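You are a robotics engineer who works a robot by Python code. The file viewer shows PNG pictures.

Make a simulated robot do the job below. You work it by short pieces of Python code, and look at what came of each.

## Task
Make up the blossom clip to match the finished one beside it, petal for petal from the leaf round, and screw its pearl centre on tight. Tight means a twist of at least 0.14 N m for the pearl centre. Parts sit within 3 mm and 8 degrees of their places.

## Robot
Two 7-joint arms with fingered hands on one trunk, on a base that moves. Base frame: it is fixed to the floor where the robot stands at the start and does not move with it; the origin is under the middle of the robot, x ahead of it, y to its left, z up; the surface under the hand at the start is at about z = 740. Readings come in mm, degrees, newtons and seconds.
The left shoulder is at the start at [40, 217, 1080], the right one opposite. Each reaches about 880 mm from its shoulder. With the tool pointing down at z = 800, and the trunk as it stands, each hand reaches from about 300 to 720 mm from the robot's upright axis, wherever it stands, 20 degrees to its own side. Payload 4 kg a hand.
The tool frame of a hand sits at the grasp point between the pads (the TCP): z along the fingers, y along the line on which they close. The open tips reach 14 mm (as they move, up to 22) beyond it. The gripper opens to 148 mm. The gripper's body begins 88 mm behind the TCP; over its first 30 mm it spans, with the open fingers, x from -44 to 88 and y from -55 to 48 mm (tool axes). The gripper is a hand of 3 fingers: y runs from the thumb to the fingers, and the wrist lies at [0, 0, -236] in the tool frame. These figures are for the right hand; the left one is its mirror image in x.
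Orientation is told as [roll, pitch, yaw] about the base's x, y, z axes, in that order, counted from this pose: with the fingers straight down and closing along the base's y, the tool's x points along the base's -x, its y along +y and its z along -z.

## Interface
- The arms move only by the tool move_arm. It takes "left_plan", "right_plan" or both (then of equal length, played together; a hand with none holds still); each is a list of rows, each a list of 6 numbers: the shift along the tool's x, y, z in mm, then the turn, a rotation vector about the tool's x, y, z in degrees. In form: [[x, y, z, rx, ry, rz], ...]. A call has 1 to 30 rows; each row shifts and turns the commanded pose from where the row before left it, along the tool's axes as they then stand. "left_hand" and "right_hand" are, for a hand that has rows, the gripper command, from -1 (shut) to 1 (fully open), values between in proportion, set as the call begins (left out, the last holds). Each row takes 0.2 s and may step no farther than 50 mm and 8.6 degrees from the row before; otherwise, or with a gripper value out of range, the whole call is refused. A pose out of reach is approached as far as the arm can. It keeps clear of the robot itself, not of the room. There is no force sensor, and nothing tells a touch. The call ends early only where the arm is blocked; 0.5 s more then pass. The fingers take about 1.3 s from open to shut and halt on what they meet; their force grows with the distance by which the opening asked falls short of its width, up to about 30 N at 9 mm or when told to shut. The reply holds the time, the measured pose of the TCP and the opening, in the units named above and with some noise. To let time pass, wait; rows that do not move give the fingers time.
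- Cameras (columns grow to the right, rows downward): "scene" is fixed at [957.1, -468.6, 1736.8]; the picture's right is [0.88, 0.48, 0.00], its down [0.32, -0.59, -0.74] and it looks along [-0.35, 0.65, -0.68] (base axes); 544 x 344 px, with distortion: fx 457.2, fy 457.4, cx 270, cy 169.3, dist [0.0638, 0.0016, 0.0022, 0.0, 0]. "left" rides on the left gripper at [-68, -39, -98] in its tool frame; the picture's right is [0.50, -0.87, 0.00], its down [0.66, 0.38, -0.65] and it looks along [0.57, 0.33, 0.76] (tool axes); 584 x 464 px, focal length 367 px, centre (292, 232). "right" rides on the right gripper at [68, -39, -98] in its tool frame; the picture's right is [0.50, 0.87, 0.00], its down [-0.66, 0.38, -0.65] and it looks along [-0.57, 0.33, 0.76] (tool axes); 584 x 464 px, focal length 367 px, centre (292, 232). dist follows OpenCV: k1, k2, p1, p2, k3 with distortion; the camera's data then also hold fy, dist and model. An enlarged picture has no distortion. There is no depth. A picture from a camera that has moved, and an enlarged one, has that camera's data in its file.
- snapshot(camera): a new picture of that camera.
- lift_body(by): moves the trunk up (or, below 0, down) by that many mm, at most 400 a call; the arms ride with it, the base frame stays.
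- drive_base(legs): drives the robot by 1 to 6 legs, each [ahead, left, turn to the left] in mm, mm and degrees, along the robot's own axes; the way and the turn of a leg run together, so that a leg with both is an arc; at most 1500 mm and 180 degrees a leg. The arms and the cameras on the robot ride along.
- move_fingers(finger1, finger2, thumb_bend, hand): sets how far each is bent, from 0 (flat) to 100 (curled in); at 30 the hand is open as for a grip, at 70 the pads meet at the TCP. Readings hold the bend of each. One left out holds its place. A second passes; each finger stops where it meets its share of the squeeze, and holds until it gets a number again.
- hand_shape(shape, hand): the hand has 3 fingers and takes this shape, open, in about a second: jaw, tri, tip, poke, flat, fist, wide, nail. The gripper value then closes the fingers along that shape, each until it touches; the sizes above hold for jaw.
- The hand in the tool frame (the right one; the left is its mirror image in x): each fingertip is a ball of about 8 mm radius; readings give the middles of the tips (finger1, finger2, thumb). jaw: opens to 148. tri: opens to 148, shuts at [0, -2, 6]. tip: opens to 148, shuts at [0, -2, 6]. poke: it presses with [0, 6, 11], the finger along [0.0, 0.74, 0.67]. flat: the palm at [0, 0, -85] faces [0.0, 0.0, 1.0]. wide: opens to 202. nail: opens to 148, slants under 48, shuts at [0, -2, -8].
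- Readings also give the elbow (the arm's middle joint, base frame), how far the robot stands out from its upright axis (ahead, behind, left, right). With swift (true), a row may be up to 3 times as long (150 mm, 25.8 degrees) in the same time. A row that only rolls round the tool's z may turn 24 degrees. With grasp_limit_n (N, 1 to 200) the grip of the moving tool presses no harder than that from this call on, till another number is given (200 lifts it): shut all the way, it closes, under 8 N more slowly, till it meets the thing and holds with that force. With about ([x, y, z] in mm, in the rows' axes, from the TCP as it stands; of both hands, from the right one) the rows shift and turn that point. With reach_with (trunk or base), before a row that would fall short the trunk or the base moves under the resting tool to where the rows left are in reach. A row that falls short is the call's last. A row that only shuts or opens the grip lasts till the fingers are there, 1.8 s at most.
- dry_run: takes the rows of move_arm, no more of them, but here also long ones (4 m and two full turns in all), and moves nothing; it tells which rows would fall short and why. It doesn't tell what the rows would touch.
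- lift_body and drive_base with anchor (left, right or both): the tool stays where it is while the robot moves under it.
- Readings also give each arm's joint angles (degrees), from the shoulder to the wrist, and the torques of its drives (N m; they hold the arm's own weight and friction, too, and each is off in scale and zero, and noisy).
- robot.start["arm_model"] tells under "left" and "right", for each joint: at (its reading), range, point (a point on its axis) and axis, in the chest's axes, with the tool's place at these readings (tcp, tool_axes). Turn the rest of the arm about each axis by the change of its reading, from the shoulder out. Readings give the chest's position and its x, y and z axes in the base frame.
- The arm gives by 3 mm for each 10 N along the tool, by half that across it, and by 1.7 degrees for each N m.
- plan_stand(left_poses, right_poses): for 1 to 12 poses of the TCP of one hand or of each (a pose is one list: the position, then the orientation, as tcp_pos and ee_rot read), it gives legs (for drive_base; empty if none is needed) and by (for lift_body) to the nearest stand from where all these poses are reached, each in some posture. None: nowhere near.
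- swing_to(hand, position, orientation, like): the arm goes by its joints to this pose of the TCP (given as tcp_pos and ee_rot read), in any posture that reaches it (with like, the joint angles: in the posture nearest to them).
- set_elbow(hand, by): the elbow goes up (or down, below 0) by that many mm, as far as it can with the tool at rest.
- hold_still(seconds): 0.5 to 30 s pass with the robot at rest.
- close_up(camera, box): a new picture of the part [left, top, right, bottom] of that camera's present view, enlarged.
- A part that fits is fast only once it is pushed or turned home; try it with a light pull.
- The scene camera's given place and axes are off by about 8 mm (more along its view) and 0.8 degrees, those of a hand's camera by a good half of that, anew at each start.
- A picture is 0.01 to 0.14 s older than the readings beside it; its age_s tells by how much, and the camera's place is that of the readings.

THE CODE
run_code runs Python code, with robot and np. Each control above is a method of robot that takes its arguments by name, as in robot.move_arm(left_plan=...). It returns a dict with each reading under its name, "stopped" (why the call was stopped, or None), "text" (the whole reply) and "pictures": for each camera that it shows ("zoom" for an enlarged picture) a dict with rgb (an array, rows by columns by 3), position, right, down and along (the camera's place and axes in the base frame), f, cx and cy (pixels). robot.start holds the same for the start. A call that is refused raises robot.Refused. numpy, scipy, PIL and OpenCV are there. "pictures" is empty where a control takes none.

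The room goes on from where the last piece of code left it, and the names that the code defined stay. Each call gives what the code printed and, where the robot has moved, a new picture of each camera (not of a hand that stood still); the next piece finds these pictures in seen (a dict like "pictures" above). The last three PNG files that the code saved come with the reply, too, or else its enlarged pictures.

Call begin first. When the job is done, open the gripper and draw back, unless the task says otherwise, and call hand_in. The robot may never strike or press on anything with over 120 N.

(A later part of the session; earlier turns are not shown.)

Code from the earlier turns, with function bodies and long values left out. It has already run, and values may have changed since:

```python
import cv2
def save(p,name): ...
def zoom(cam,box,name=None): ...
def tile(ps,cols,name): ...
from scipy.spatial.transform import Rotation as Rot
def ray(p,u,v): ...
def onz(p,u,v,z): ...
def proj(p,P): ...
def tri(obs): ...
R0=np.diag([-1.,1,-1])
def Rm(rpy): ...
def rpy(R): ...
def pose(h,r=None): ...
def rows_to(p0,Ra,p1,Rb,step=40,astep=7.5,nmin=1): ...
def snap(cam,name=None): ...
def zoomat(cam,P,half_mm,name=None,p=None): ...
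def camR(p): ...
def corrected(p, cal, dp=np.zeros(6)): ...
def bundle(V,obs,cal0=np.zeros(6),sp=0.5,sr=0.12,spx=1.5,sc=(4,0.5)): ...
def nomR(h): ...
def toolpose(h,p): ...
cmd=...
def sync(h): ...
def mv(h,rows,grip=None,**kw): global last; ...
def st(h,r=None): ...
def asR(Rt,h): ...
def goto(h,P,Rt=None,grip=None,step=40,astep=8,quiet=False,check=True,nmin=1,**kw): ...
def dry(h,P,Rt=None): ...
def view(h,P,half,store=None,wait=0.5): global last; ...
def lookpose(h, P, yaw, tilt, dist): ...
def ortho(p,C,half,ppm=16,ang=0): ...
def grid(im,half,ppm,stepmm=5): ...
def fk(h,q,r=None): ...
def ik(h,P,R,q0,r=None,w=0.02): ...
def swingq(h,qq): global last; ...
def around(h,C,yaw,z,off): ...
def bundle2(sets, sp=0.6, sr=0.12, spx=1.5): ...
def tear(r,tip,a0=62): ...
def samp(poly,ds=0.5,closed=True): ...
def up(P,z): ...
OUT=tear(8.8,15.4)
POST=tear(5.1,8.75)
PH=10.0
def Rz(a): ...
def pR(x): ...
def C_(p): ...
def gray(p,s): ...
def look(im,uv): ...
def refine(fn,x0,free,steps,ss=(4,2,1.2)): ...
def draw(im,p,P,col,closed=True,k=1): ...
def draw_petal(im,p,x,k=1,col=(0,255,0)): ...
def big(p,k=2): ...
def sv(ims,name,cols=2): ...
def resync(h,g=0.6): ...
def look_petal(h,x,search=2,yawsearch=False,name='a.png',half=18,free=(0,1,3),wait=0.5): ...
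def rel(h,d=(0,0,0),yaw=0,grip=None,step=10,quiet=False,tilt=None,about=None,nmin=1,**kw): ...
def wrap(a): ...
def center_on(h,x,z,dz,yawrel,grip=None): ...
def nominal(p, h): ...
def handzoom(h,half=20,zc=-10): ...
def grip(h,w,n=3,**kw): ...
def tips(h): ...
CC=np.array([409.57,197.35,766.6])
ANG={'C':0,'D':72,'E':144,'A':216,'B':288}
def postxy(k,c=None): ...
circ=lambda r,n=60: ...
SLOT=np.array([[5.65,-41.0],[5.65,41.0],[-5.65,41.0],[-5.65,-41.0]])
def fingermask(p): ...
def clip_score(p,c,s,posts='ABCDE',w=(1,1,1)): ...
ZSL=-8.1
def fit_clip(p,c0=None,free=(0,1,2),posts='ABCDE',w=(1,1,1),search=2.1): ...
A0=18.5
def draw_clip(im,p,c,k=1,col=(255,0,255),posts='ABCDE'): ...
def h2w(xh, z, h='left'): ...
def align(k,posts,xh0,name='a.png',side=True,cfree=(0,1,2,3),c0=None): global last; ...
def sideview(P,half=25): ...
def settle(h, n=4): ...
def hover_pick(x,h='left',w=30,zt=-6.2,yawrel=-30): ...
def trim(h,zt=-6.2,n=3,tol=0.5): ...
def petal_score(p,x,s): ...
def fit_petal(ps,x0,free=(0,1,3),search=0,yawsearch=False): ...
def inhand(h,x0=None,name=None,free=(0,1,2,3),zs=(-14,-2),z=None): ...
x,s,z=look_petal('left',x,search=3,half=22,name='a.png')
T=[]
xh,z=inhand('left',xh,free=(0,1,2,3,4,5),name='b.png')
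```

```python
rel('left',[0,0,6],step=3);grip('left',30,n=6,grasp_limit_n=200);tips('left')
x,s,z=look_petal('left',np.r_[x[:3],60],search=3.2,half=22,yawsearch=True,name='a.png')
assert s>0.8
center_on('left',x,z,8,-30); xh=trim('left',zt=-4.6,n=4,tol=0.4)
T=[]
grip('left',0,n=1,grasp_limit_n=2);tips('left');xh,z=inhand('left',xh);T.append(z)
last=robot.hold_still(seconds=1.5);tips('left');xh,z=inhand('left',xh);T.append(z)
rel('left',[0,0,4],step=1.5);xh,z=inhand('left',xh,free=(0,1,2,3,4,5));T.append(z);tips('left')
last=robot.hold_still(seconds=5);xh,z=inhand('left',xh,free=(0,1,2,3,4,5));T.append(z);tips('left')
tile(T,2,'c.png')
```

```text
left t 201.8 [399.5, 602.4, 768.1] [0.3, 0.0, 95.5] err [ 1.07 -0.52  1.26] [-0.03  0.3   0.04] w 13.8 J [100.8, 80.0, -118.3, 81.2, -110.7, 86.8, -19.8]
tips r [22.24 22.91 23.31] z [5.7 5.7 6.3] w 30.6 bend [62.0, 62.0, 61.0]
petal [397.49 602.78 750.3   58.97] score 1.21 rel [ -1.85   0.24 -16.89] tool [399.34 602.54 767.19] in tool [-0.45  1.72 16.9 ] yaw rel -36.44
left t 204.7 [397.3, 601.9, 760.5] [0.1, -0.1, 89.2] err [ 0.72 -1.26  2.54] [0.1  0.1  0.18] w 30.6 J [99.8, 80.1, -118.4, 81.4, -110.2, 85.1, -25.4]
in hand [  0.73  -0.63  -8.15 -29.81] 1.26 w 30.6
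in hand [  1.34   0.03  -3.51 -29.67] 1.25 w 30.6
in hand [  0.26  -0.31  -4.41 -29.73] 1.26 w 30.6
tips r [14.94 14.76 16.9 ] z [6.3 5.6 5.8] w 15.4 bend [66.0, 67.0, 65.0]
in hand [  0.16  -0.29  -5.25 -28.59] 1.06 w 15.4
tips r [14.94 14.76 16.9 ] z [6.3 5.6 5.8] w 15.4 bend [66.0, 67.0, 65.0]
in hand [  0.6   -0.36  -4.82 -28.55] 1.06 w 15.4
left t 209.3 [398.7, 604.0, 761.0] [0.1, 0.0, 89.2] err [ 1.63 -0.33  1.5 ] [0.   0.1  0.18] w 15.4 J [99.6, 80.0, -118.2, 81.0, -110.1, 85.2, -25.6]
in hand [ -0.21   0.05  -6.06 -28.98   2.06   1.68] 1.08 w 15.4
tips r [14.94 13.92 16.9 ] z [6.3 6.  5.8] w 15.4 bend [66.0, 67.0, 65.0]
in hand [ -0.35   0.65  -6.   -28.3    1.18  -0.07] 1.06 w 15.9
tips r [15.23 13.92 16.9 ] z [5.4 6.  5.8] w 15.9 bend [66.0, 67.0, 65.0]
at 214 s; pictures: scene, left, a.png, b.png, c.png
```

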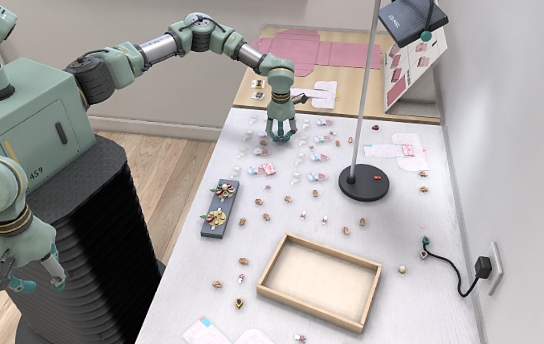

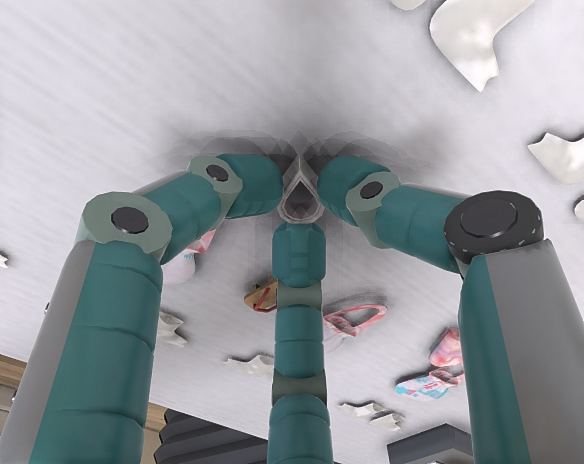

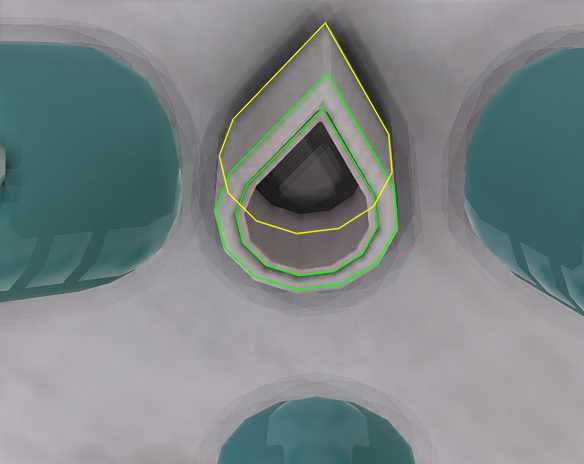

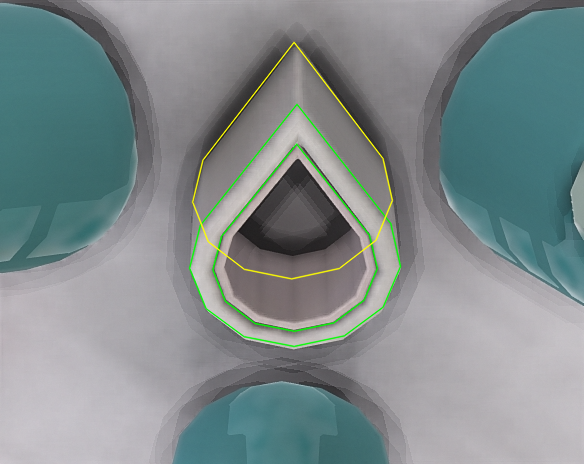

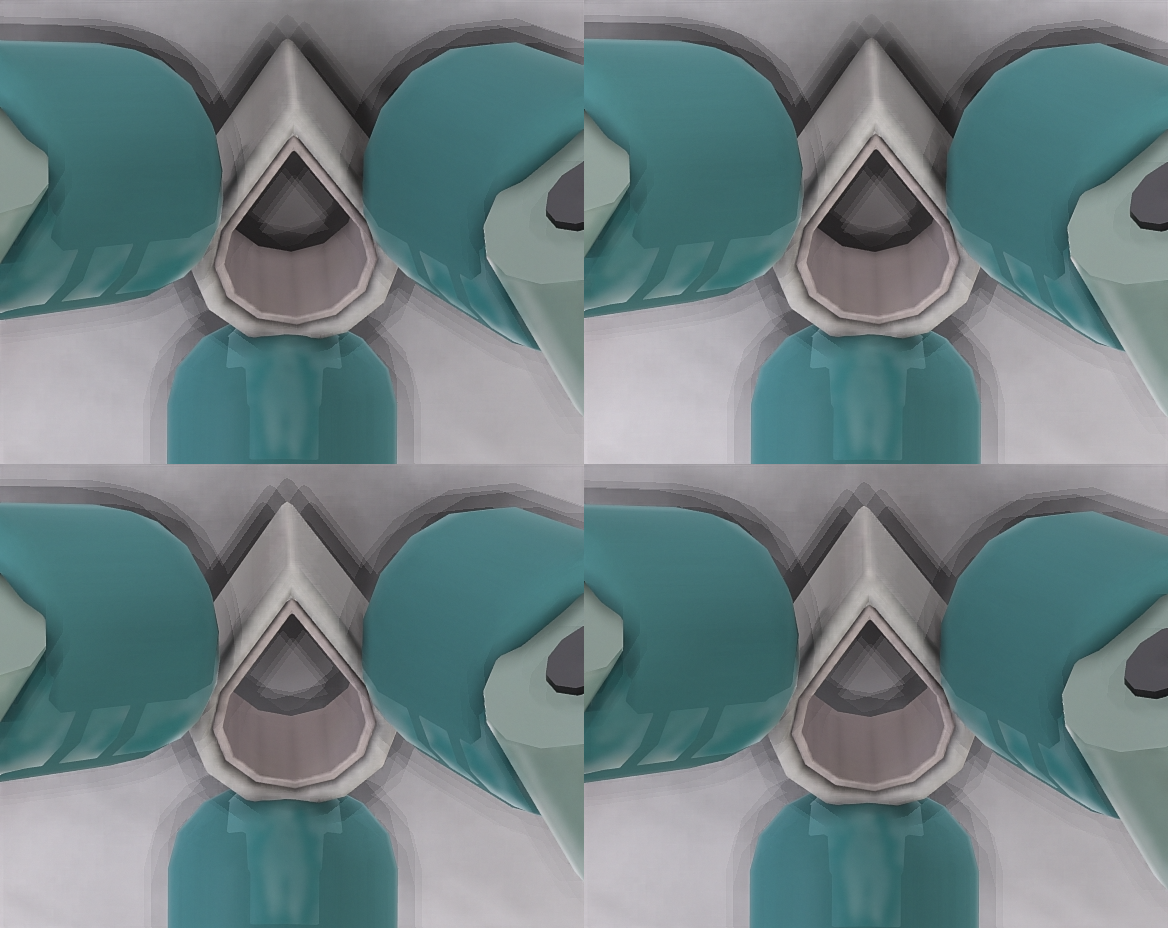

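```python
def tiltR(k,tt,tr):
    a=postxy(k)[3]; return Rz(a)@Rot.from_rotvec([tr,-tt,0],degrees=True).as_matrix()
def tool_for(xh,Rw,bot):
    M=Rw@pR(xh).T; top=np.array(bot)+Rw@[0,0,PH]; return top-M@xh[:3],M@R0
def inpoly_dist(P,poly):
    return -cv2.pointPolygonTest(poly.astype(np.float32).reshape(-1,1,2),(float(P[0]),float(P[1])),True)
def clearance(t,R,placed,k):
    out=[]
    for f in np.array(last['left_fingertips']):
        b=t+R@f;c=[('holder',b[2]-8-758.5),('screw',np.linalg.norm(np.r_[b[:2]-CC[:2],max(0,b[2]-777.2)])-10)]
        for n in ANG:
            if n==k: continue
            x=postxy(n);pl=(Rz(-x[3])@(b-x[:3]))[:2]
            d=max(0,inpoly_dist(pl,OUT if n in placed else tear(5.5,9.5)));zt=771 if n in placed else 766.6
            c.append((n,np.hypot(d,max(0,b[2]-zt))-8))
        m=min(c,key=lambda t:t[1]);out.append((m[0],round(float(m[1]),1)))
    return out
xh=np.array([0.2,0,-5.3,-28.5,0,0])
pb=postxy('B')
for tt,tr in ((0,0),(10,5),(13,7),(14,10),(10,10),(18,7)):
    t,R=tool_for(xh,tiltR('B',tt,tr),pb[:3]);print(tt,tr,clearance(t,R,'A','B'))
rel('left',[0,0,90],step=15)
t,R=tool_for(xh,tiltR('B',0,0),pb[:3]+[0,0,70]);goto('left',t,R,step=20)
xh,z=inhand('left',xh,free=(0,1,2,3,4,5))
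for d in (246.5,260,275):
    P,Rr=lookpose('right',pb[:3],d-180-30,-33,280);print(d,P,dry('right',P,Rr))
```

```text
0 0 [('A', -2.5), ('holder', 9.4), ('C', 1.7)]
10 5 [('A', 0.1), ('holder', 6.8), ('C', 1.8)]
13 7 [('A', 0.9), ('holder', 5.9), ('C', 1.7)]
14 10 [('A', 1.8), ('holder', 5.6), ('C', 0.9)]
10 10 [('A', 1.2), ('holder', 6.7), ('C', 0.3)]
18 7 [('A', 1.6), ('holder', 4.5), ('C', 2.4)]
left t 216.0 [396.9, 606.1, 850.8] [0.0, -0.1, 89.2] err [-0.17  1.77  1.3 ] [ 0.1  -0.    0.18] w 15.9 J [111.4, 82.2, -114.0, 82.9, -120.5, 105.9, -34.3]
left t 221.5 [422.7, 182.7, 853.0] [0.1, 0.1, 155.0] err [1.05 1.51 1.1 ] [-0.13 -0.05 -0.  ] w 15.9 J [98.2, 43.2, -98.1, 120.5, -118.0, 102.1, 110.0]
in hand [ -0.04   0.4   -5.56 -28.27   0.16   0.41] 1.05 w 15.9
246.5 [361.99  43.93 805.55] every row is in reach
260 [395.7   33.84 805.55] every row is in reach
275 [434.74  32.19 805.55] every row is in reach
at 221 s; pictures: scene, left, 478_zoom.png
```

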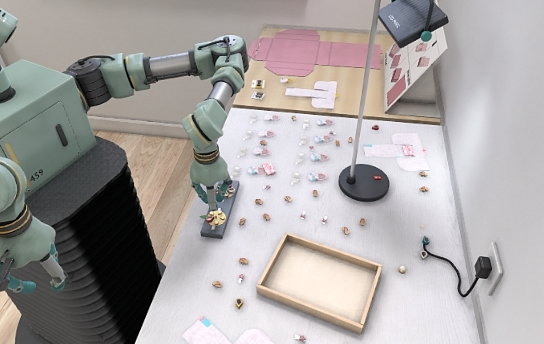

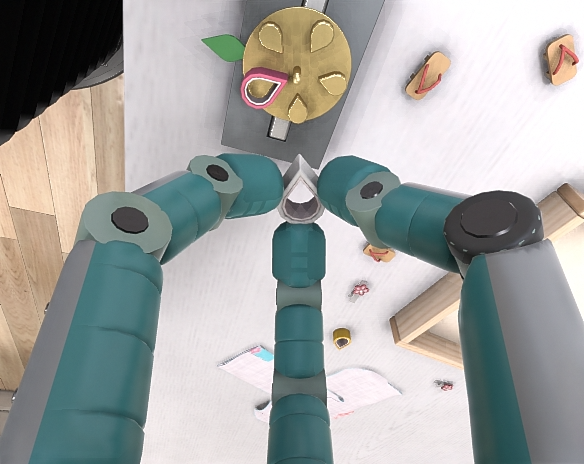

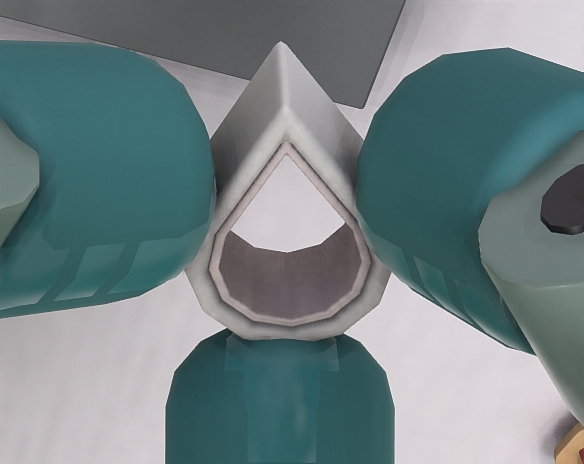

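```python
_ou,_oun=samp(OUT);_hb,_hbn=samp(tear(5.8,10.3))
def petal_full(p,x,s):
    sc=petal_score(p,x,s);R=pR(x);g=np.log(gray(p,s*0.8)+10);ppm=p['f']/((np.array(x[:3])-p['position'])@p['along']);e=max(1.0,s)/ppm;fm=fingermask(p) if not p.get('nomask') else np.zeros(g.shape)
    v=R.T@(p['position']-x[:3]);v=v[:2]/np.linalg.norm(v[:2])
    def edge(P,N,z):
        ua=proj(p,up(P-e*N,z)@R.T+x[:3]);ub=proj(p,up(P+e*N,z)@R.T+x[:3])
        return np.sum(np.tanh(np.abs(look(g,ua)-look(g,ub))/0.25)*(1-look(fm,ub)))
    m=_hbn@v<-0.6;sc+=edge(_hb[m],_hbn[m],-PH)/100
    m=_oun@v>0.3;sc+=edge(_ou[m]-0.1*_oun[m],_oun[m],-PH+0.1)/130
    m=_oun@v<-0.3;sc+=edge(_ou[m]-0.05*_oun[m],_oun[m],-0.3)/130
    return sc
def inhand6(h,x0,name=None,nomask=False):
    z=handzoom(h);q=nominal(z,h);q['nomask']=nomask;x0=np.array(x0,float)
    if len(x0)<6: x0=np.r_[x0,0,0]
    c=[(petal_full(q,x0+[dx,dy,0,0,0,0],2.6),dx,dy) for dx in np.arange(-1.2,1.3,0.4) for dy in np.arange(-1.2,1.3,0.4)];c.sort(reverse=True)
    x,s=max([refine(lambda y,s_:petal_full(q,y,s_),x0+[dx,dy,0,0,0,0],list(range(6)),np.array([0.25,0.25,0.4,2,3,3]),ss=(2.6,1.6,1.2,1.2)) for _,dx,dy in c[:3]],key=lambda t:t[1])
    print('in hand',x,round(s,2),'w',last[h+'_gripper_width'])
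    if name:
        im=z['rgb'].copy();draw_petal(im,q,x);draw(im,q,up(tear(5.8,10.3),-PH)@pR(x).T+x[:3],(255,0,0));sv([im],name)
    return x,z
xh,z=inhand6('left',xh,'b.png')
P,Rr=lookpose('right',pb[:3],250-180-30,-33,290)
resync('right');goto('right',P+[0,-40,60],Rr,-0.3);goto('right',P,Rr,step=15)
def flipv(im): return np.ascontiguousarray(im[::-1,::-1])
def align(k,posts,xh0,name='a.png',side=True,c0=None,nomask=False,placed=''):
    global last
    last=robot.hold_still(seconds=0.5)
    xh,zh=inhand6('left',xh0,nomask=nomask)
    p=snap('left');p['h']='left';z=zoomat('left',CC+0.1*(postxy(k)[:3]-CC),40,p=p);z['h']='left';q=C_(z)
    c,s=fit_clip(q,c0,posts=posts,free=(0,1,2),search=2.8);xw=h2w(xh,z);pa=postxy(k,c)
    bot=xw[:3]+pR(xw)@[0,0,-PH];d=pa[:3]-bot;Rk=Rz(pa[3])
    print('clip',c,round(s,2),'| post - petal bottom',d,'(along tip, left)',(Rk.T@d)[:2],'yaw',round(wrap(pa[3]-xw[3]),2),'tilt(tr,-tt)',Rk[:2,:2].T@xw[4:])
    im=z['rgb'].copy();draw_clip(im,q,c);draw_petal(im,q,xw)
    qh=dict(zh);qh.update({kk:q[kk] for kk in('position','right','down','along')});im2=zh['rgb'].copy()
    draw(im2,qh,up(POST,0)@Rk.T+pa[:3],(0,80,255));draw(im2,qh,up(tear(5.8,10.3),-PH)@pR(xw).T+xw[:3],(255,0,0))
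    ims=[im,im2];out=dict(d=d,yaw=wrap(pa[3]-xw[3]),xh=xh,xw=xw,c=c,q=q)
    if side:
        qr=sideview(postxy(k)[:3]+0.3*(CC-postxy(k)[:3])+[0,0,3]);ims+=[flipv(qr['rgb']),zh['rgb']];out['qr']=qr
    sv(ims,name);return out
resync('left')
t,R=tool_for(xh,tiltR('B',13,7),pb[:3]+[0,0,25]);goto('left',t,R,step=20)
t,R=tool_for(xh,tiltR('B',13,7),pb[:3]+[0,0,7]);goto('left',t,R,step=6)
o=align('B','CDE',xh)
```

```text
in hand [  1.31  -0.44  -3.55 -27.77   1.6    0.52] 1.42 w 15.9
right t 224.2 [367.3, -6.4, 867.2] [18.0, -28.3, 35.5] err [ 0.1   2.07 -1.15] [ 0.1  -0.12  0.05] w 52.1 J [69.1, 32.5, -67.4, 138.9, -141.2, 98.3, 120.2]
right t 225.7 [365.9, 33.1, 805.3] [17.8, -28.3, 35.5] err [-1.3   1.57 -3.05] [-0.04 -0.22 -0.05] w 52.1 J [62.2, 26.9, -74.7, 134.8, -152.9, 95.6, 121.5]
left t 227.0 [425.5, 177.9, 804.5] [-1.6, -15.1, 154.2] err [-0.02 -0.85  0.16] [ 0.04 -0.23 -0.09] w 16.5 J [94.9, 33.1, -105.1, 105.6, -114.2, 107.6, 100.3]
left t 228.3 [426.8, 178.3, 788.3] [-1.6, -15.2, 154.2] err [ 1.28 -0.45  1.96] [ 0.09 -0.14 -0.09] w 16.5 J [93.1, 33.1, -105.6, 105.0, -115.2, 106.3, 100.7]
in hand [  1.34  -0.41  -3.37 -27.25   2.33   1.72] 1.41 w 16.5
clip [408.15 197.03 767.22  18.5 ] 0.48 | post - petal bottom [-0.41  0.02 -7.5 ] (along tip, left) [0.26 0.32] yaw 0.2 tilt(tr,-tt) [  6.96 -11.62]
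at 229 s; pictures: scene, right, left, b.png, a.png
```

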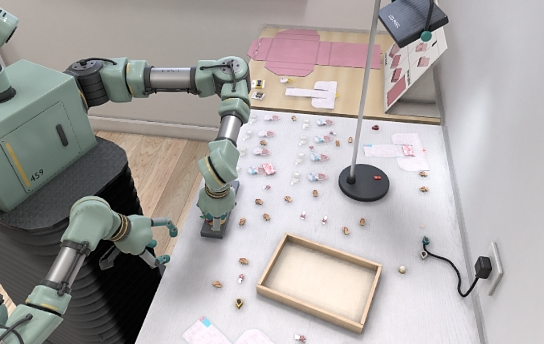

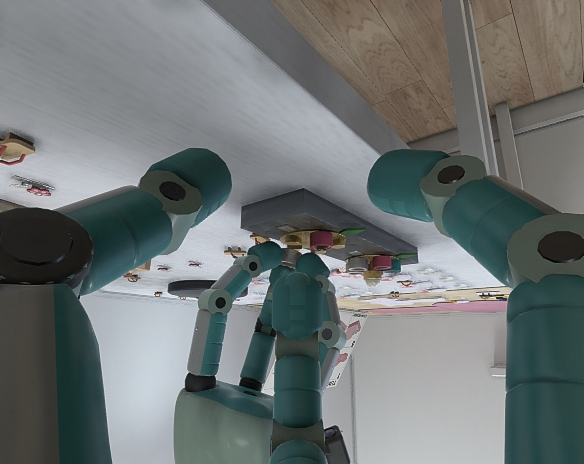

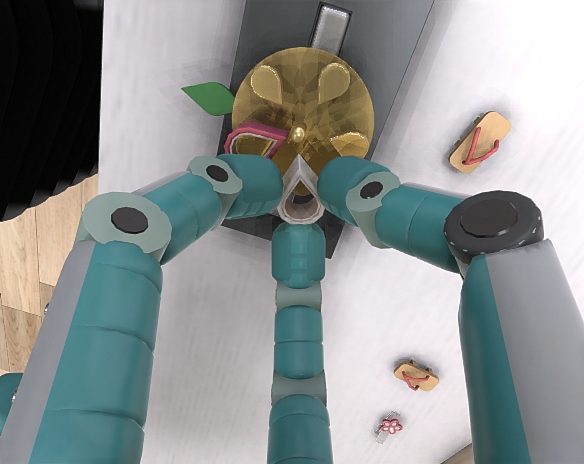

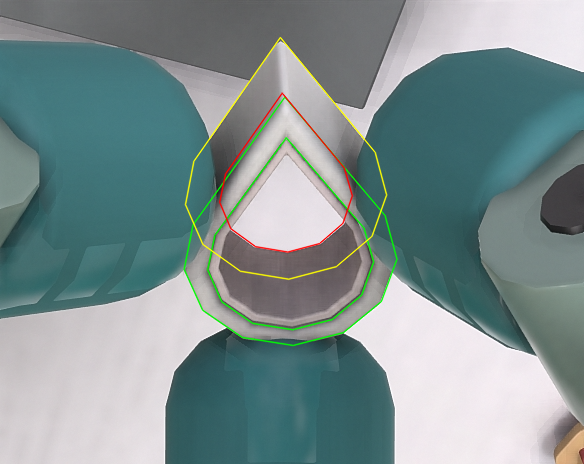

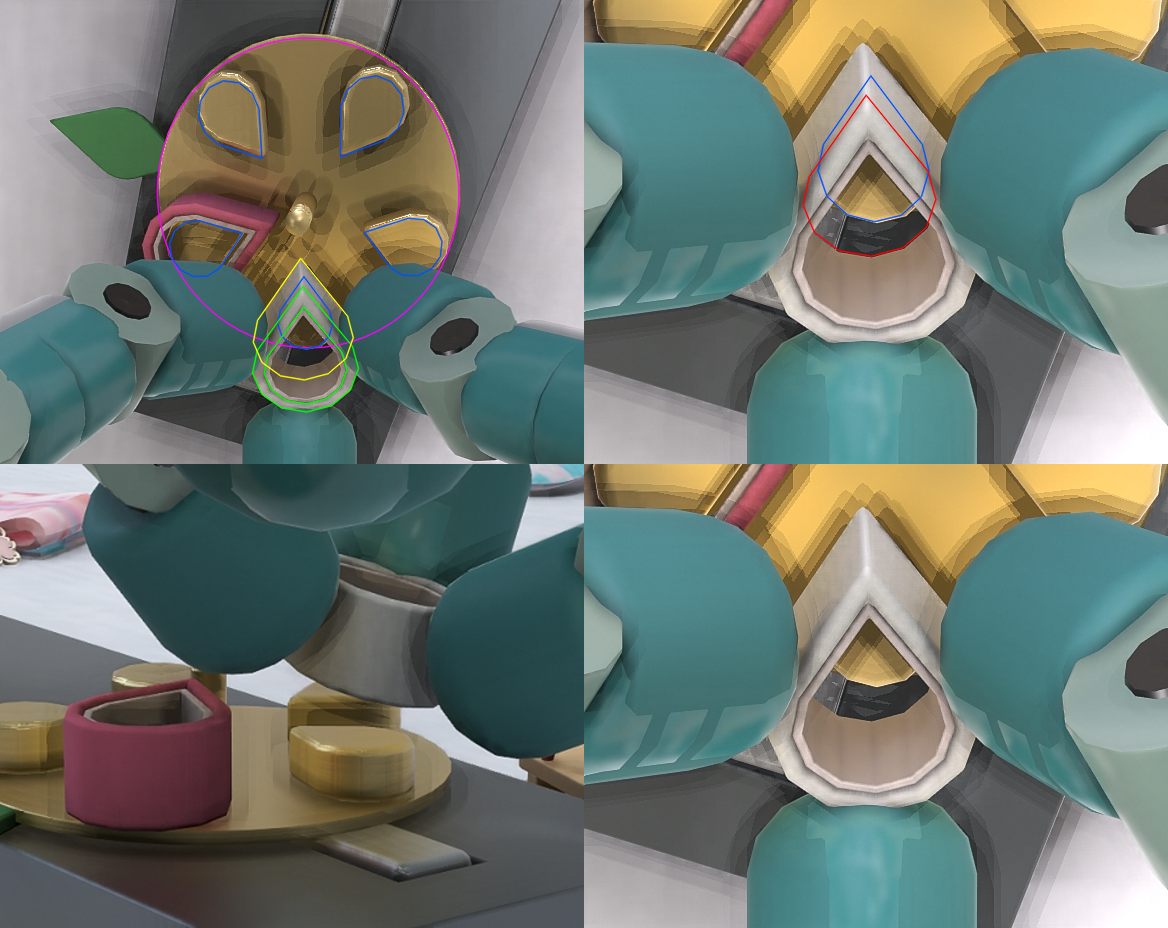

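```python
def shiftcam(q,P,uv):
    # shift the camera sideways so that known points fall on their pixels
    q=dict(q);r=np.mean(np.array(uv)-proj(q,np.array(P)),0);d=(np.mean(P,0)-q['position'])@q['along']
    q['position']=q['position']-(r[0]*q['right']+r[1]*q['down'])*d/q['f'];print('res',np.array(uv)-proj(q,np.array(P)));return q
c0=np.r_[CC,A0];sl=up(SLOT,ZSL)@Rz(A0).T+CC
qr=shiftcam(o['qr'],[sl[3],sl[0]],[(584-399,464-(880-464)),(584-484,464-(859-464))])
qq=o['q'];xw=o['xw'].copy();dirn=xw[:3]-qq['position'];dirn/=np.linalg.norm(dirn);ims=[]
for dd in (0,1.6):
    x=xw.copy();x[:3]+=dd*dirn+CC-o['c'][:3];im=big(qr);draw_clip(im,qr,c0,k=2,posts='BC');draw_petal(im,qr,x,k=2);draw_petal(im,qr,postxy('A')+[0,0,4.4,0],k=2);ims.append(flipv(im)[100:760,100:1000])
sv(ims,'a.png',1)
```

```text
res [[-0.58 -0.13]
 [ 0.58  0.13]]
at 229 s; pictures: a.png
```

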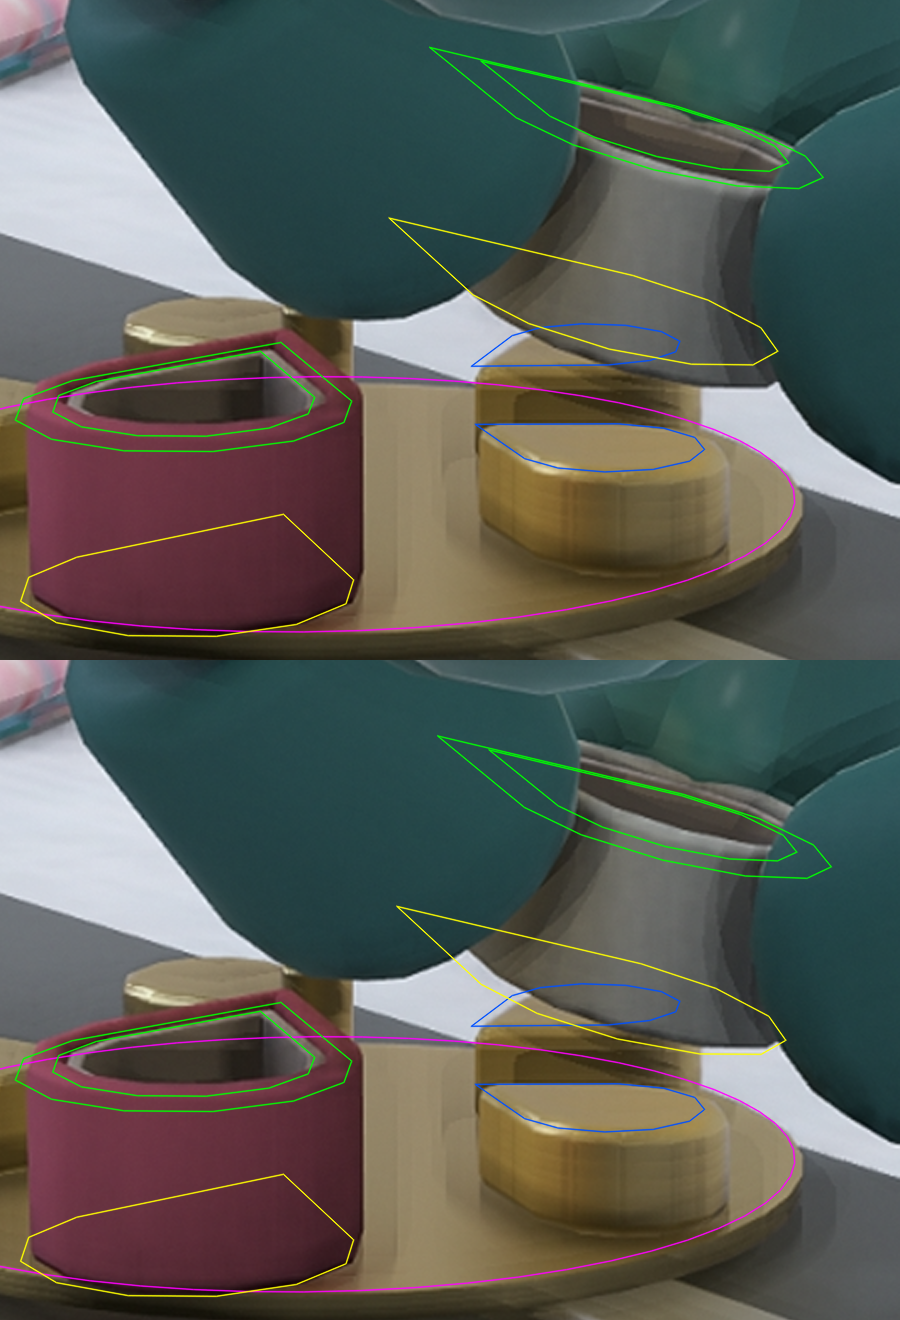

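```python
PH=10.3
def clearance(t,R,placed,k):
    out=[]
    for f in np.array(last['left_fingertips']):
        f=f.copy();f[2]=5.9;f[:2]*=15.3/np.linalg.norm(f[:2])
        b=t+R@f;c=[('holder',b[2]-8-758.5),('screw',np.linalg.norm(np.r_[b[:2]-CC[:2],max(0,b[2]-777.2)])-10)]
        for n in ANG:
            if n==k: continue
            x=postxy(n);pl=(Rz(-x[3])@(b-x[:3]))[:2]
            if n in placed: d=max(0,inpoly_dist(pl,tear(8.5,15)),-inpoly_dist(pl,tear(7,12)));zt=772
            else: d=max(0,inpoly_dist(pl,tear(5.3,9.2)));zt=766.6
            c.append((n,np.hypot(d,max(0,b[2]-zt))-8))
        m=min(c,key=lambda t:t[1]);out.append((m[0],round(float(m[1]),1)))
    return out
def inhand6(h,x0,name=None,nomask=False,zfix=None):
    z=handzoom(h);q=nominal(z,h);q['nomask']=nomask;x0=np.array(x0,float)
    if len(x0)<6: x0=np.r_[x0,0,0]
    free=[0,1,2,3,4,5]
    if zfix is not None:
        d=x0[:3]-q['position'];x0[:3]+=d*(zfix-x0[2])/d[2];free=[0,1,3,4,5]
    c=[(petal_full(q,x0+[dx,dy,0,0,0,0],2.6),dx,dy) for dx in np.arange(-1.2,1.3,0.4) for dy in np.arange(-1.2,1.3,0.4)];c.sort(reverse=True)
    x,s=max([refine(lambda y,s_:petal_full(q,y,s_),x0+[dx,dy,0,0,0,0],free,np.array([0.25,0.25,0.4,2,3,3])[free],ss=(2.6,1.6,1.2,1.2)) for _,dx,dy in c[:3]],key=lambda t:t[1])
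    print('in hand',x,round(s,2),'w',last[h+'_gripper_width'])
    if name:
        im=z['rgb'].copy();draw_petal(im,q,x);draw(im,q,up(tear(5.8,10.3),-PH)@pR(x).T+x[:3],(255,0,0));sv([im],name)
    return x,z
xh,z=inhand6('left',o['xh']);xh,z=inhand6('left',o['xh'],zfix=-4.3,name='b.png')
for tt,tr in ((13,7),(16,10),(18,10),(20,8),(20,12),(24,10)):
    Rw=tiltR('B',tt,tr);t,R=tool_for(xh,Rw,pb[:3]);hb=up(tear(5.8,10.3),0)@Rw.T;print(tt,tr,clearance(t,R,'A','B'),hb[:,2].round(1))
```

```text
in hand [  1.01  -0.22  -3.88 -27.32   2.49   2.39] 1.39 w 16.5
in hand [  0.73  -0.12  -4.3  -27.07   2.68   2.45] 1.37 w 16.5
13 7 [('A', -0.9), ('holder', 4.0), ('C', 2.2)] [ 2.3  1.2  0.7 -0.1 -0.8 -1.3 -1.5 -1.3 -0.7 -0. ]
16 10 [('A', 0.3), ('holder', 3.1), ('C', 1.8)] [ 2.8  1.6  1.   0.  -0.9 -1.6 -1.9 -1.7 -1.  -0.1]
18 10 [('A', 0.6), ('holder', 2.5), ('C', 2.1)] [ 3.2  1.7  0.9 -0.1 -1.1 -1.8 -2.  -1.8 -1.  -0. ]
20 8 [('A', 0.4), ('holder', 1.9), ('C', 2.9)] [ 3.5  1.6  0.7 -0.3 -1.3 -2.  -2.1 -1.7 -0.8  0.2]
20 12 [('A', 1.4), ('holder', 1.9), ('C', 1.8)] [ 3.5  2.   1.1 -0.  -1.1 -2.  -2.3 -2.  -1.2 -0.1]
24 10 [('A', 1.5), ('holder', 0.7), ('C', 2.9)] [ 4.2  2.   0.9 -0.4 -1.6 -2.3 -2.5 -2.  -1.   0.2]
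at 229 s; pictures: b.png
```

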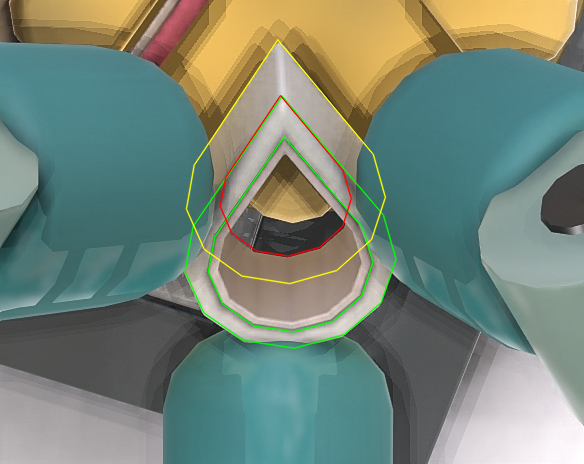

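```python
ZF=-4.3
def align(k,posts,xh0,name='a.png',side=True,c0=None,nomask=False):
    global last
    last=robot.hold_still(seconds=0.5)
    xh,zh=inhand6('left',xh0,nomask=nomask,zfix=ZF)
    p=snap('left');p['h']='left';z=zoomat('left',CC+0.1*(postxy(k)[:3]-CC),40,p=p);z['h']='left';q=C_(z)
    c,s=fit_clip(q,c0,posts=posts,free=(0,1,2),search=2.8);xw=h2w(xh,z);pa=postxy(k,c)
    bot=xw[:3]+pR(xw)@[0,0,-PH];d=pa[:3]-bot;Rk=Rz(pa[3])
    print('clip',c,round(s,2),'| post - petal bottom',d,'(along tip, left)',(Rk.T@d)[:2],'yaw',round(wrap(pa[3]-xw[3]),2),'tilt(tr,-tt)',Rk[:2,:2].T@xw[4:])
    im=z['rgb'].copy();draw_clip(im,q,c);draw_petal(im,q,xw)
    qh=dict(zh);qh.update({kk:q[kk] for kk in('position','right','down','along')});im2=zh['rgb'].copy()
    draw(im2,qh,up(POST,0)@Rk.T+pa[:3],(0,80,255));draw(im2,qh,up(tear(5.8,10.3),-PH)@pR(xw).T+xw[:3],(255,0,0))
    ims=[im,im2];out=dict(d=d,yaw=wrap(pa[3]-xw[3]),xh=xh,xw=xw,c=c,q=q)
    if side:
        qr=sideview(postxy(k)[:3]+0.3*(CC-postxy(k)[:3])+[0,0,3]);ims+=[flipv(qr['rgb']),zh['rgb']];out['qr']=qr
    sv(ims,name);return out
def retilt(o,k,tt,tr,gap):
    # relative move that takes the held petal from its measured pose to the wanted one
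    xw=o['xw'];Rw=tiltR(k,tt,tr);t0,Ra=tool_for(o['xh'],pR(xw),xw[:3]+pR(xw)@[0,0,-PH]);t1,Rb=tool_for(o['xh'],Rw,postxy(k,o['c'])[:3]+[0,0,gap])
    p,R=cmd['left'];goto('left',p+t1-t0,Rb@Ra.T@R,step=3,astep=3,check=False)
o=align('B','CDE',xh)
retilt(o,'B',18,10,5)
o=align('B','CDE',xh)
```

```text
in hand [  0.71  -0.16  -4.3  -26.72   2.95   2.51] 1.31 w 16.5
clip [408.12 196.94 767.07  18.5 ] 0.46 | post - petal bottom [-0.67  0.53 -6.37] (along tip, left) [0.83 0.22] yaw -0.45 tilt(tr,-tt) [  7.16 -10.62]
left t 230.4 [426.2, 178.5, 784.7] [-2.3, -23.0, 153.9] err [-0.23  0.24  0.42] [-0.02 -0.14 -0.01] w 16.5 J [93.6, 28.2, -109.0, 97.4, -111.9, 111.3, 94.0]
in hand [  0.64  -0.07  -4.3  -27.19   1.31  -0.25] 1.3 w 16.5
clip [409.62 196.4  765.68  18.5 ] 0.41 | post - petal bottom [ 0.55 -0.67 -4.99] (along tip, left) [-0.87 -0.05] yaw 1.64 tilt(tr,-tt) [  9.44 -21.2 ]
at 231 s; pictures: scene, left, a.png
```

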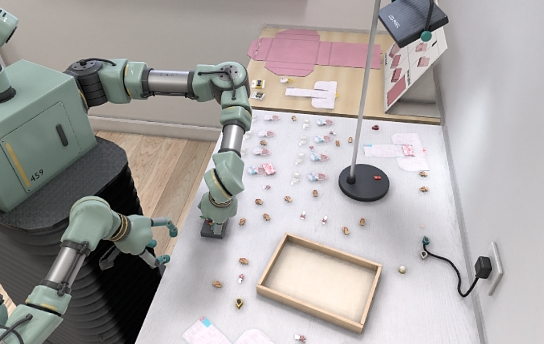

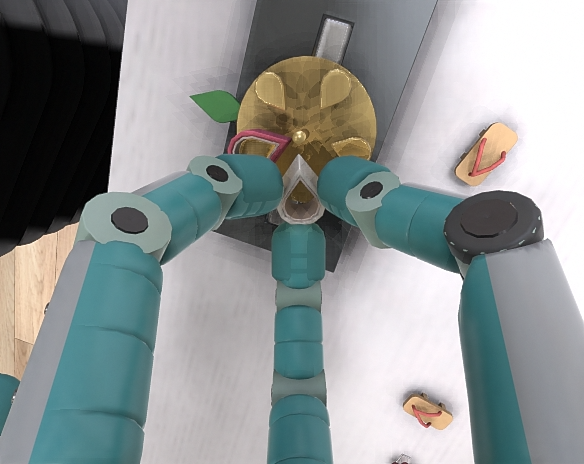

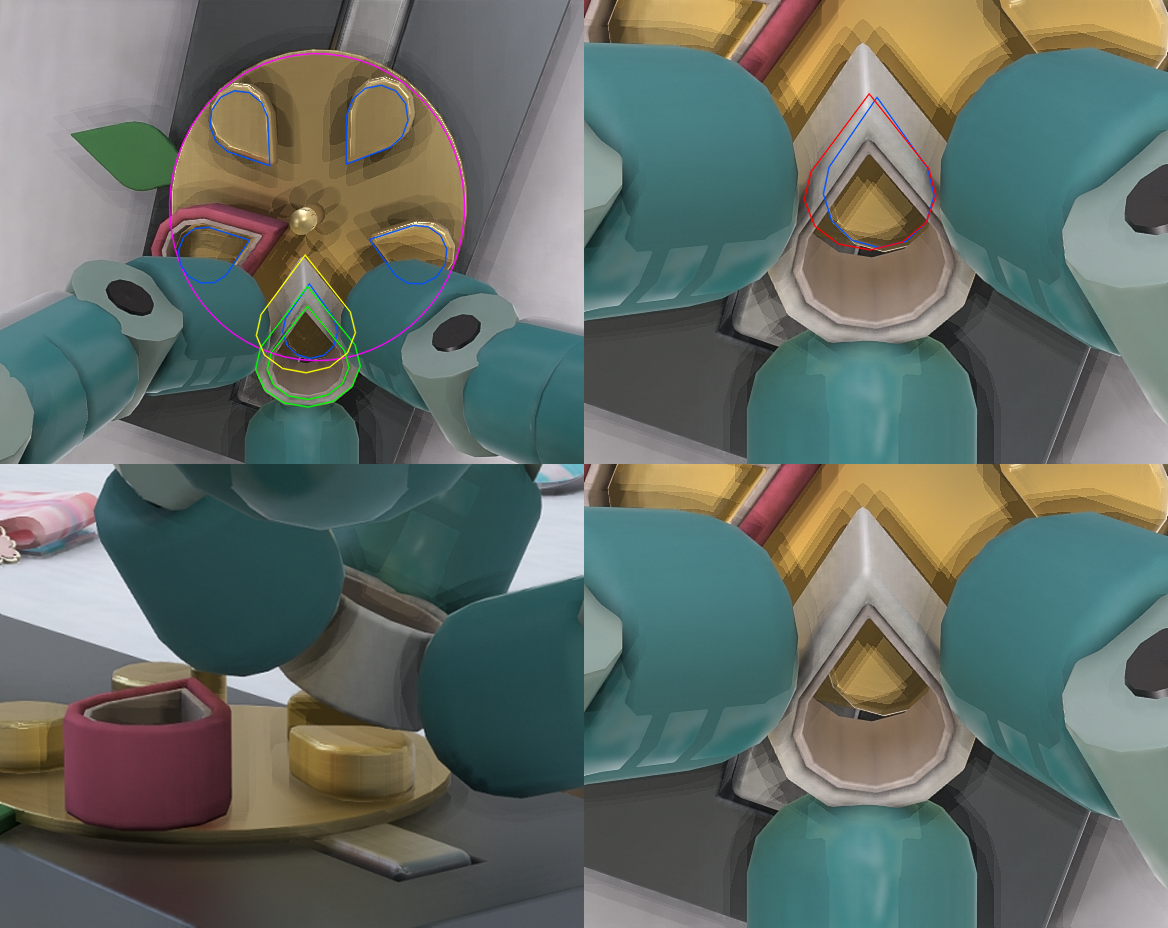

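```python
def alongk(k,a,l,dz,**kw):
    return rel('left',Rz(postxy(k)[3])@[a,l,dz],**kw)
alongk('B',-0.7,0,-3,step=1)
xh=np.array([0.73,-0.12,-4.3,-27.07,2.68,2.45])
o=align('B','CDE',xh)
```

```text
left t 232.0 [425.8, 177.2, 782.6] [-2.3, -23.0, 154.0] err [-1.04 -0.5   1.32] [-0.02 -0.14  0.09] w 16.5 J [93.3, 28.1, -109.0, 97.2, -112.1, 111.1, 94.1]
in hand [  0.62  -0.06  -4.3  -27.14   1.41  -0.12] 1.31 w 16.5
clip [408.3  195.99 765.33  18.5 ] 0.5 | post - petal bottom [-0.45 -0.17 -3.18] (along tip, left) [0.13 0.47] yaw 1.57 tilt(tr,-tt) [  9.37 -20.88]
at 232 s; pictures: scene, a.png
```

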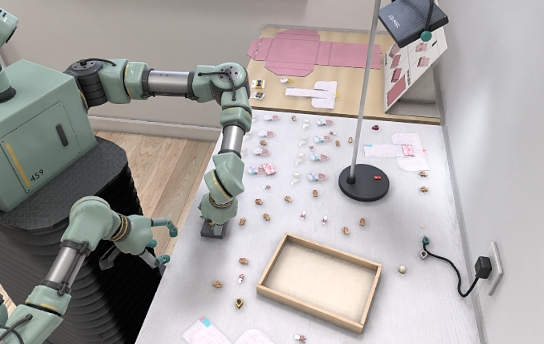

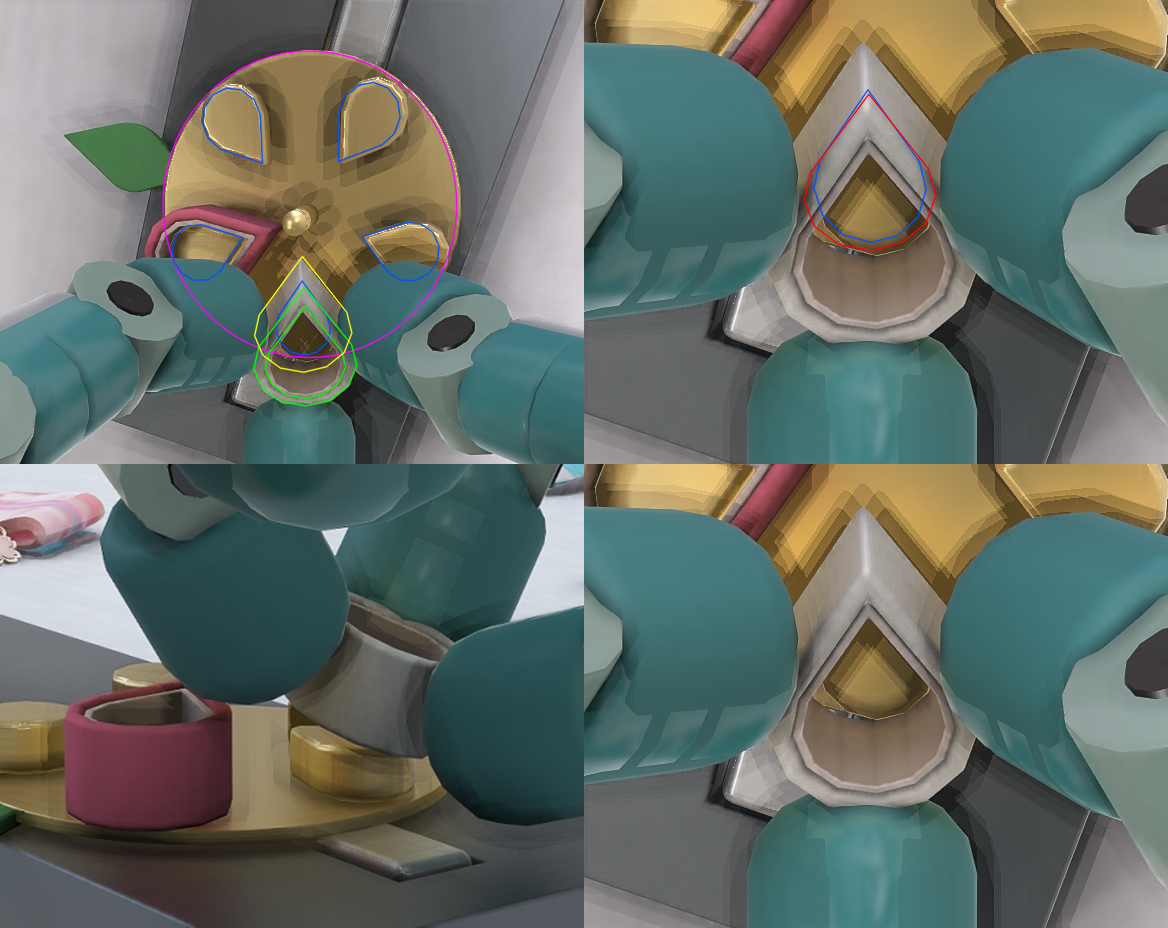

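```python
def detail(k,name='a.png'):
    z=handzoom('left',13,-9);a=z['rgb'].astype(float);a=(255*(a/255)**0.8).astype(np.uint8)
    qr=sideview(postxy(k)[:3]+[0,0,2],14);b=flipv(qr['rgb']);b=(255*(b/255.)**0.65).astype(np.uint8)
    sv([cv2.resize(i,None,fx=1.4,fy=1.4,interpolation=cv2.INTER_CUBIC) for i in (a,b)],name)
detail('B')
```

```text
at 232 s; pictures: a.png
```

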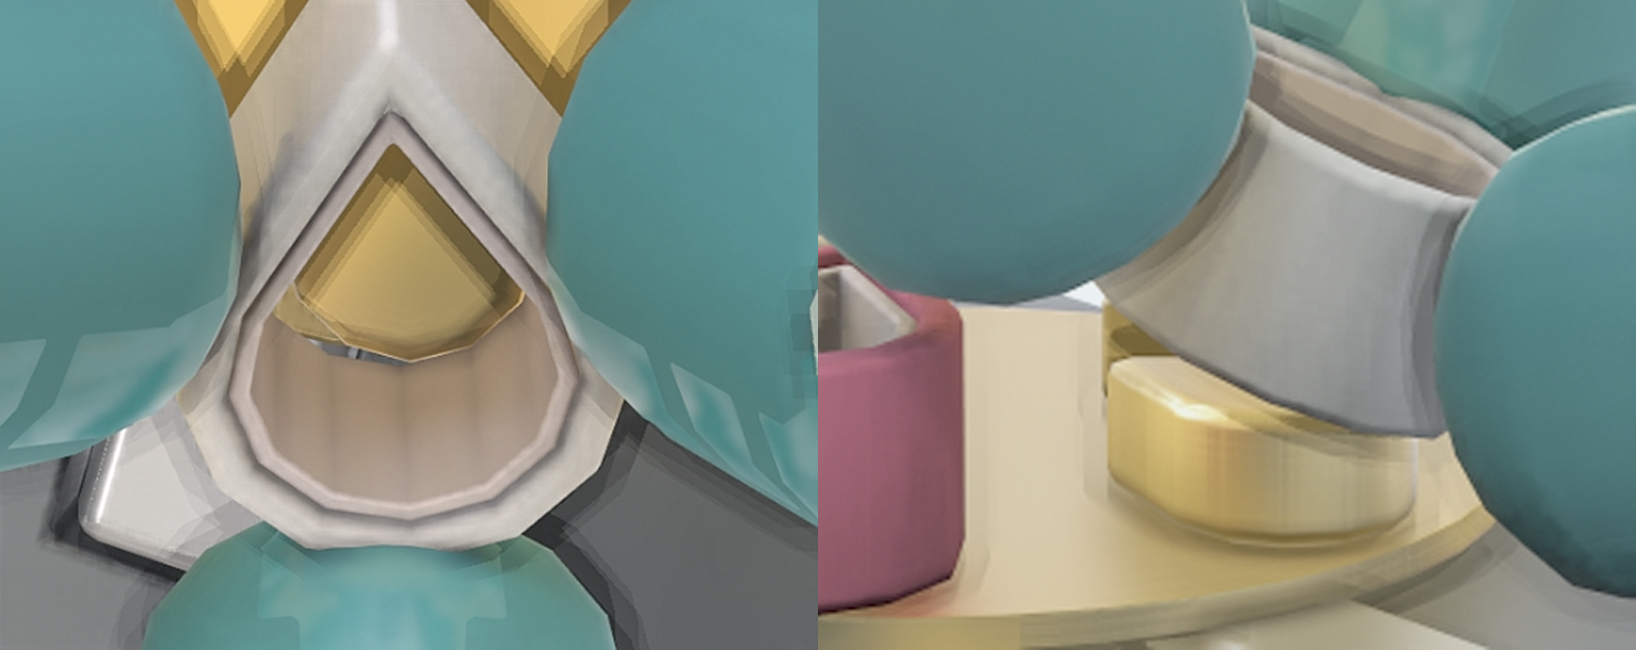

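```python
alongk('B',-0.3,-0.3,-2,step=0.7)
last=robot.hold_still(seconds=0.5)
detail('B');xh2,z=inhand6('left',xh,zfix=ZF);tips('left')
```

```text
left t 233.4 [427.3, 178.6, 780.5] [-2.3, -23.0, 154.0] err [0.04 0.96 1.22] [-0.02 -0.14  0.09] w 16.7 J [93.0, 28.0, -109.1, 96.8, -112.2, 110.9, 93.9]
in hand [  0.62  -0.03  -4.3  -27.05   1.58   0.06] 1.34 w 16.7
tips r [15.23 14.01 16.9 ] z [5.4 4.6 5.8] w 16.7 bend [66.0, 67.0, 65.0]
at 234 s; pictures: scene, a.png
```

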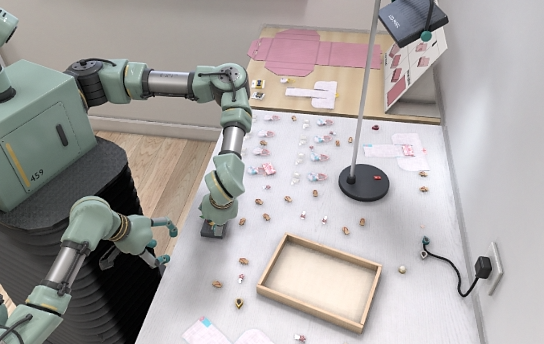

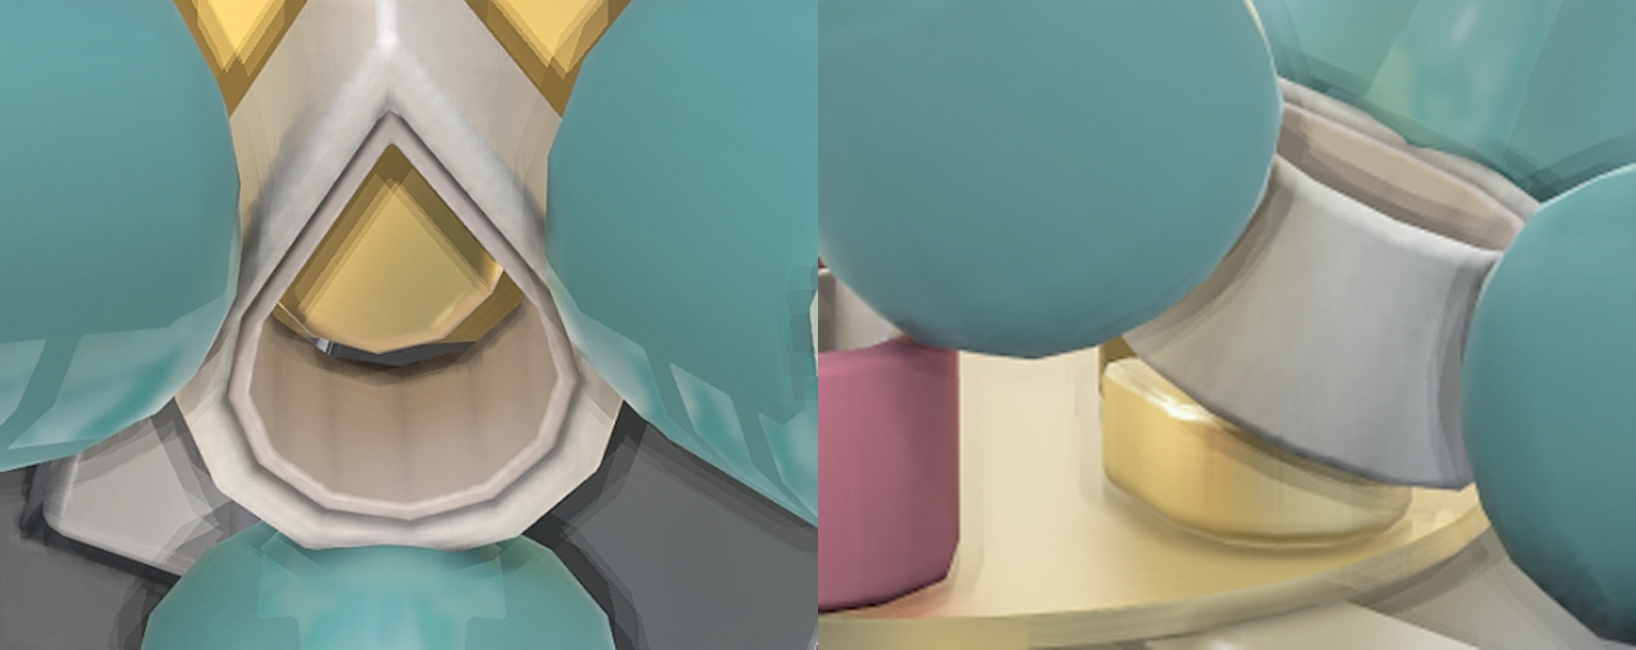

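```python
alongk('B',0.9,1.1,-0.5,step=0.7)
last=robot.hold_still(seconds=0.5)
detail('B');xh2,z=inhand6('left',xh,zfix=ZF);tips('left')
```

```text
left t 234.6 [425.8, 178.4, 779.8] [-2.3, -22.9, 154.1] err [-0.04  0.7   1.02] [-0.06 -0.23  0.19] w 16.7 J [93.0, 28.1, -109.0, 97.2, -112.3, 110.8, 94.3]
in hand [  0.52  -0.05  -4.3  -26.41   1.1    0.84] 1.28 w 16.7
tips r [15.23 14.01 16.9 ] z [5.4 4.6 5.8] w 16.7 bend [66.0, 67.0, 65.0]
at 235 s; pictures: scene, a.png
```

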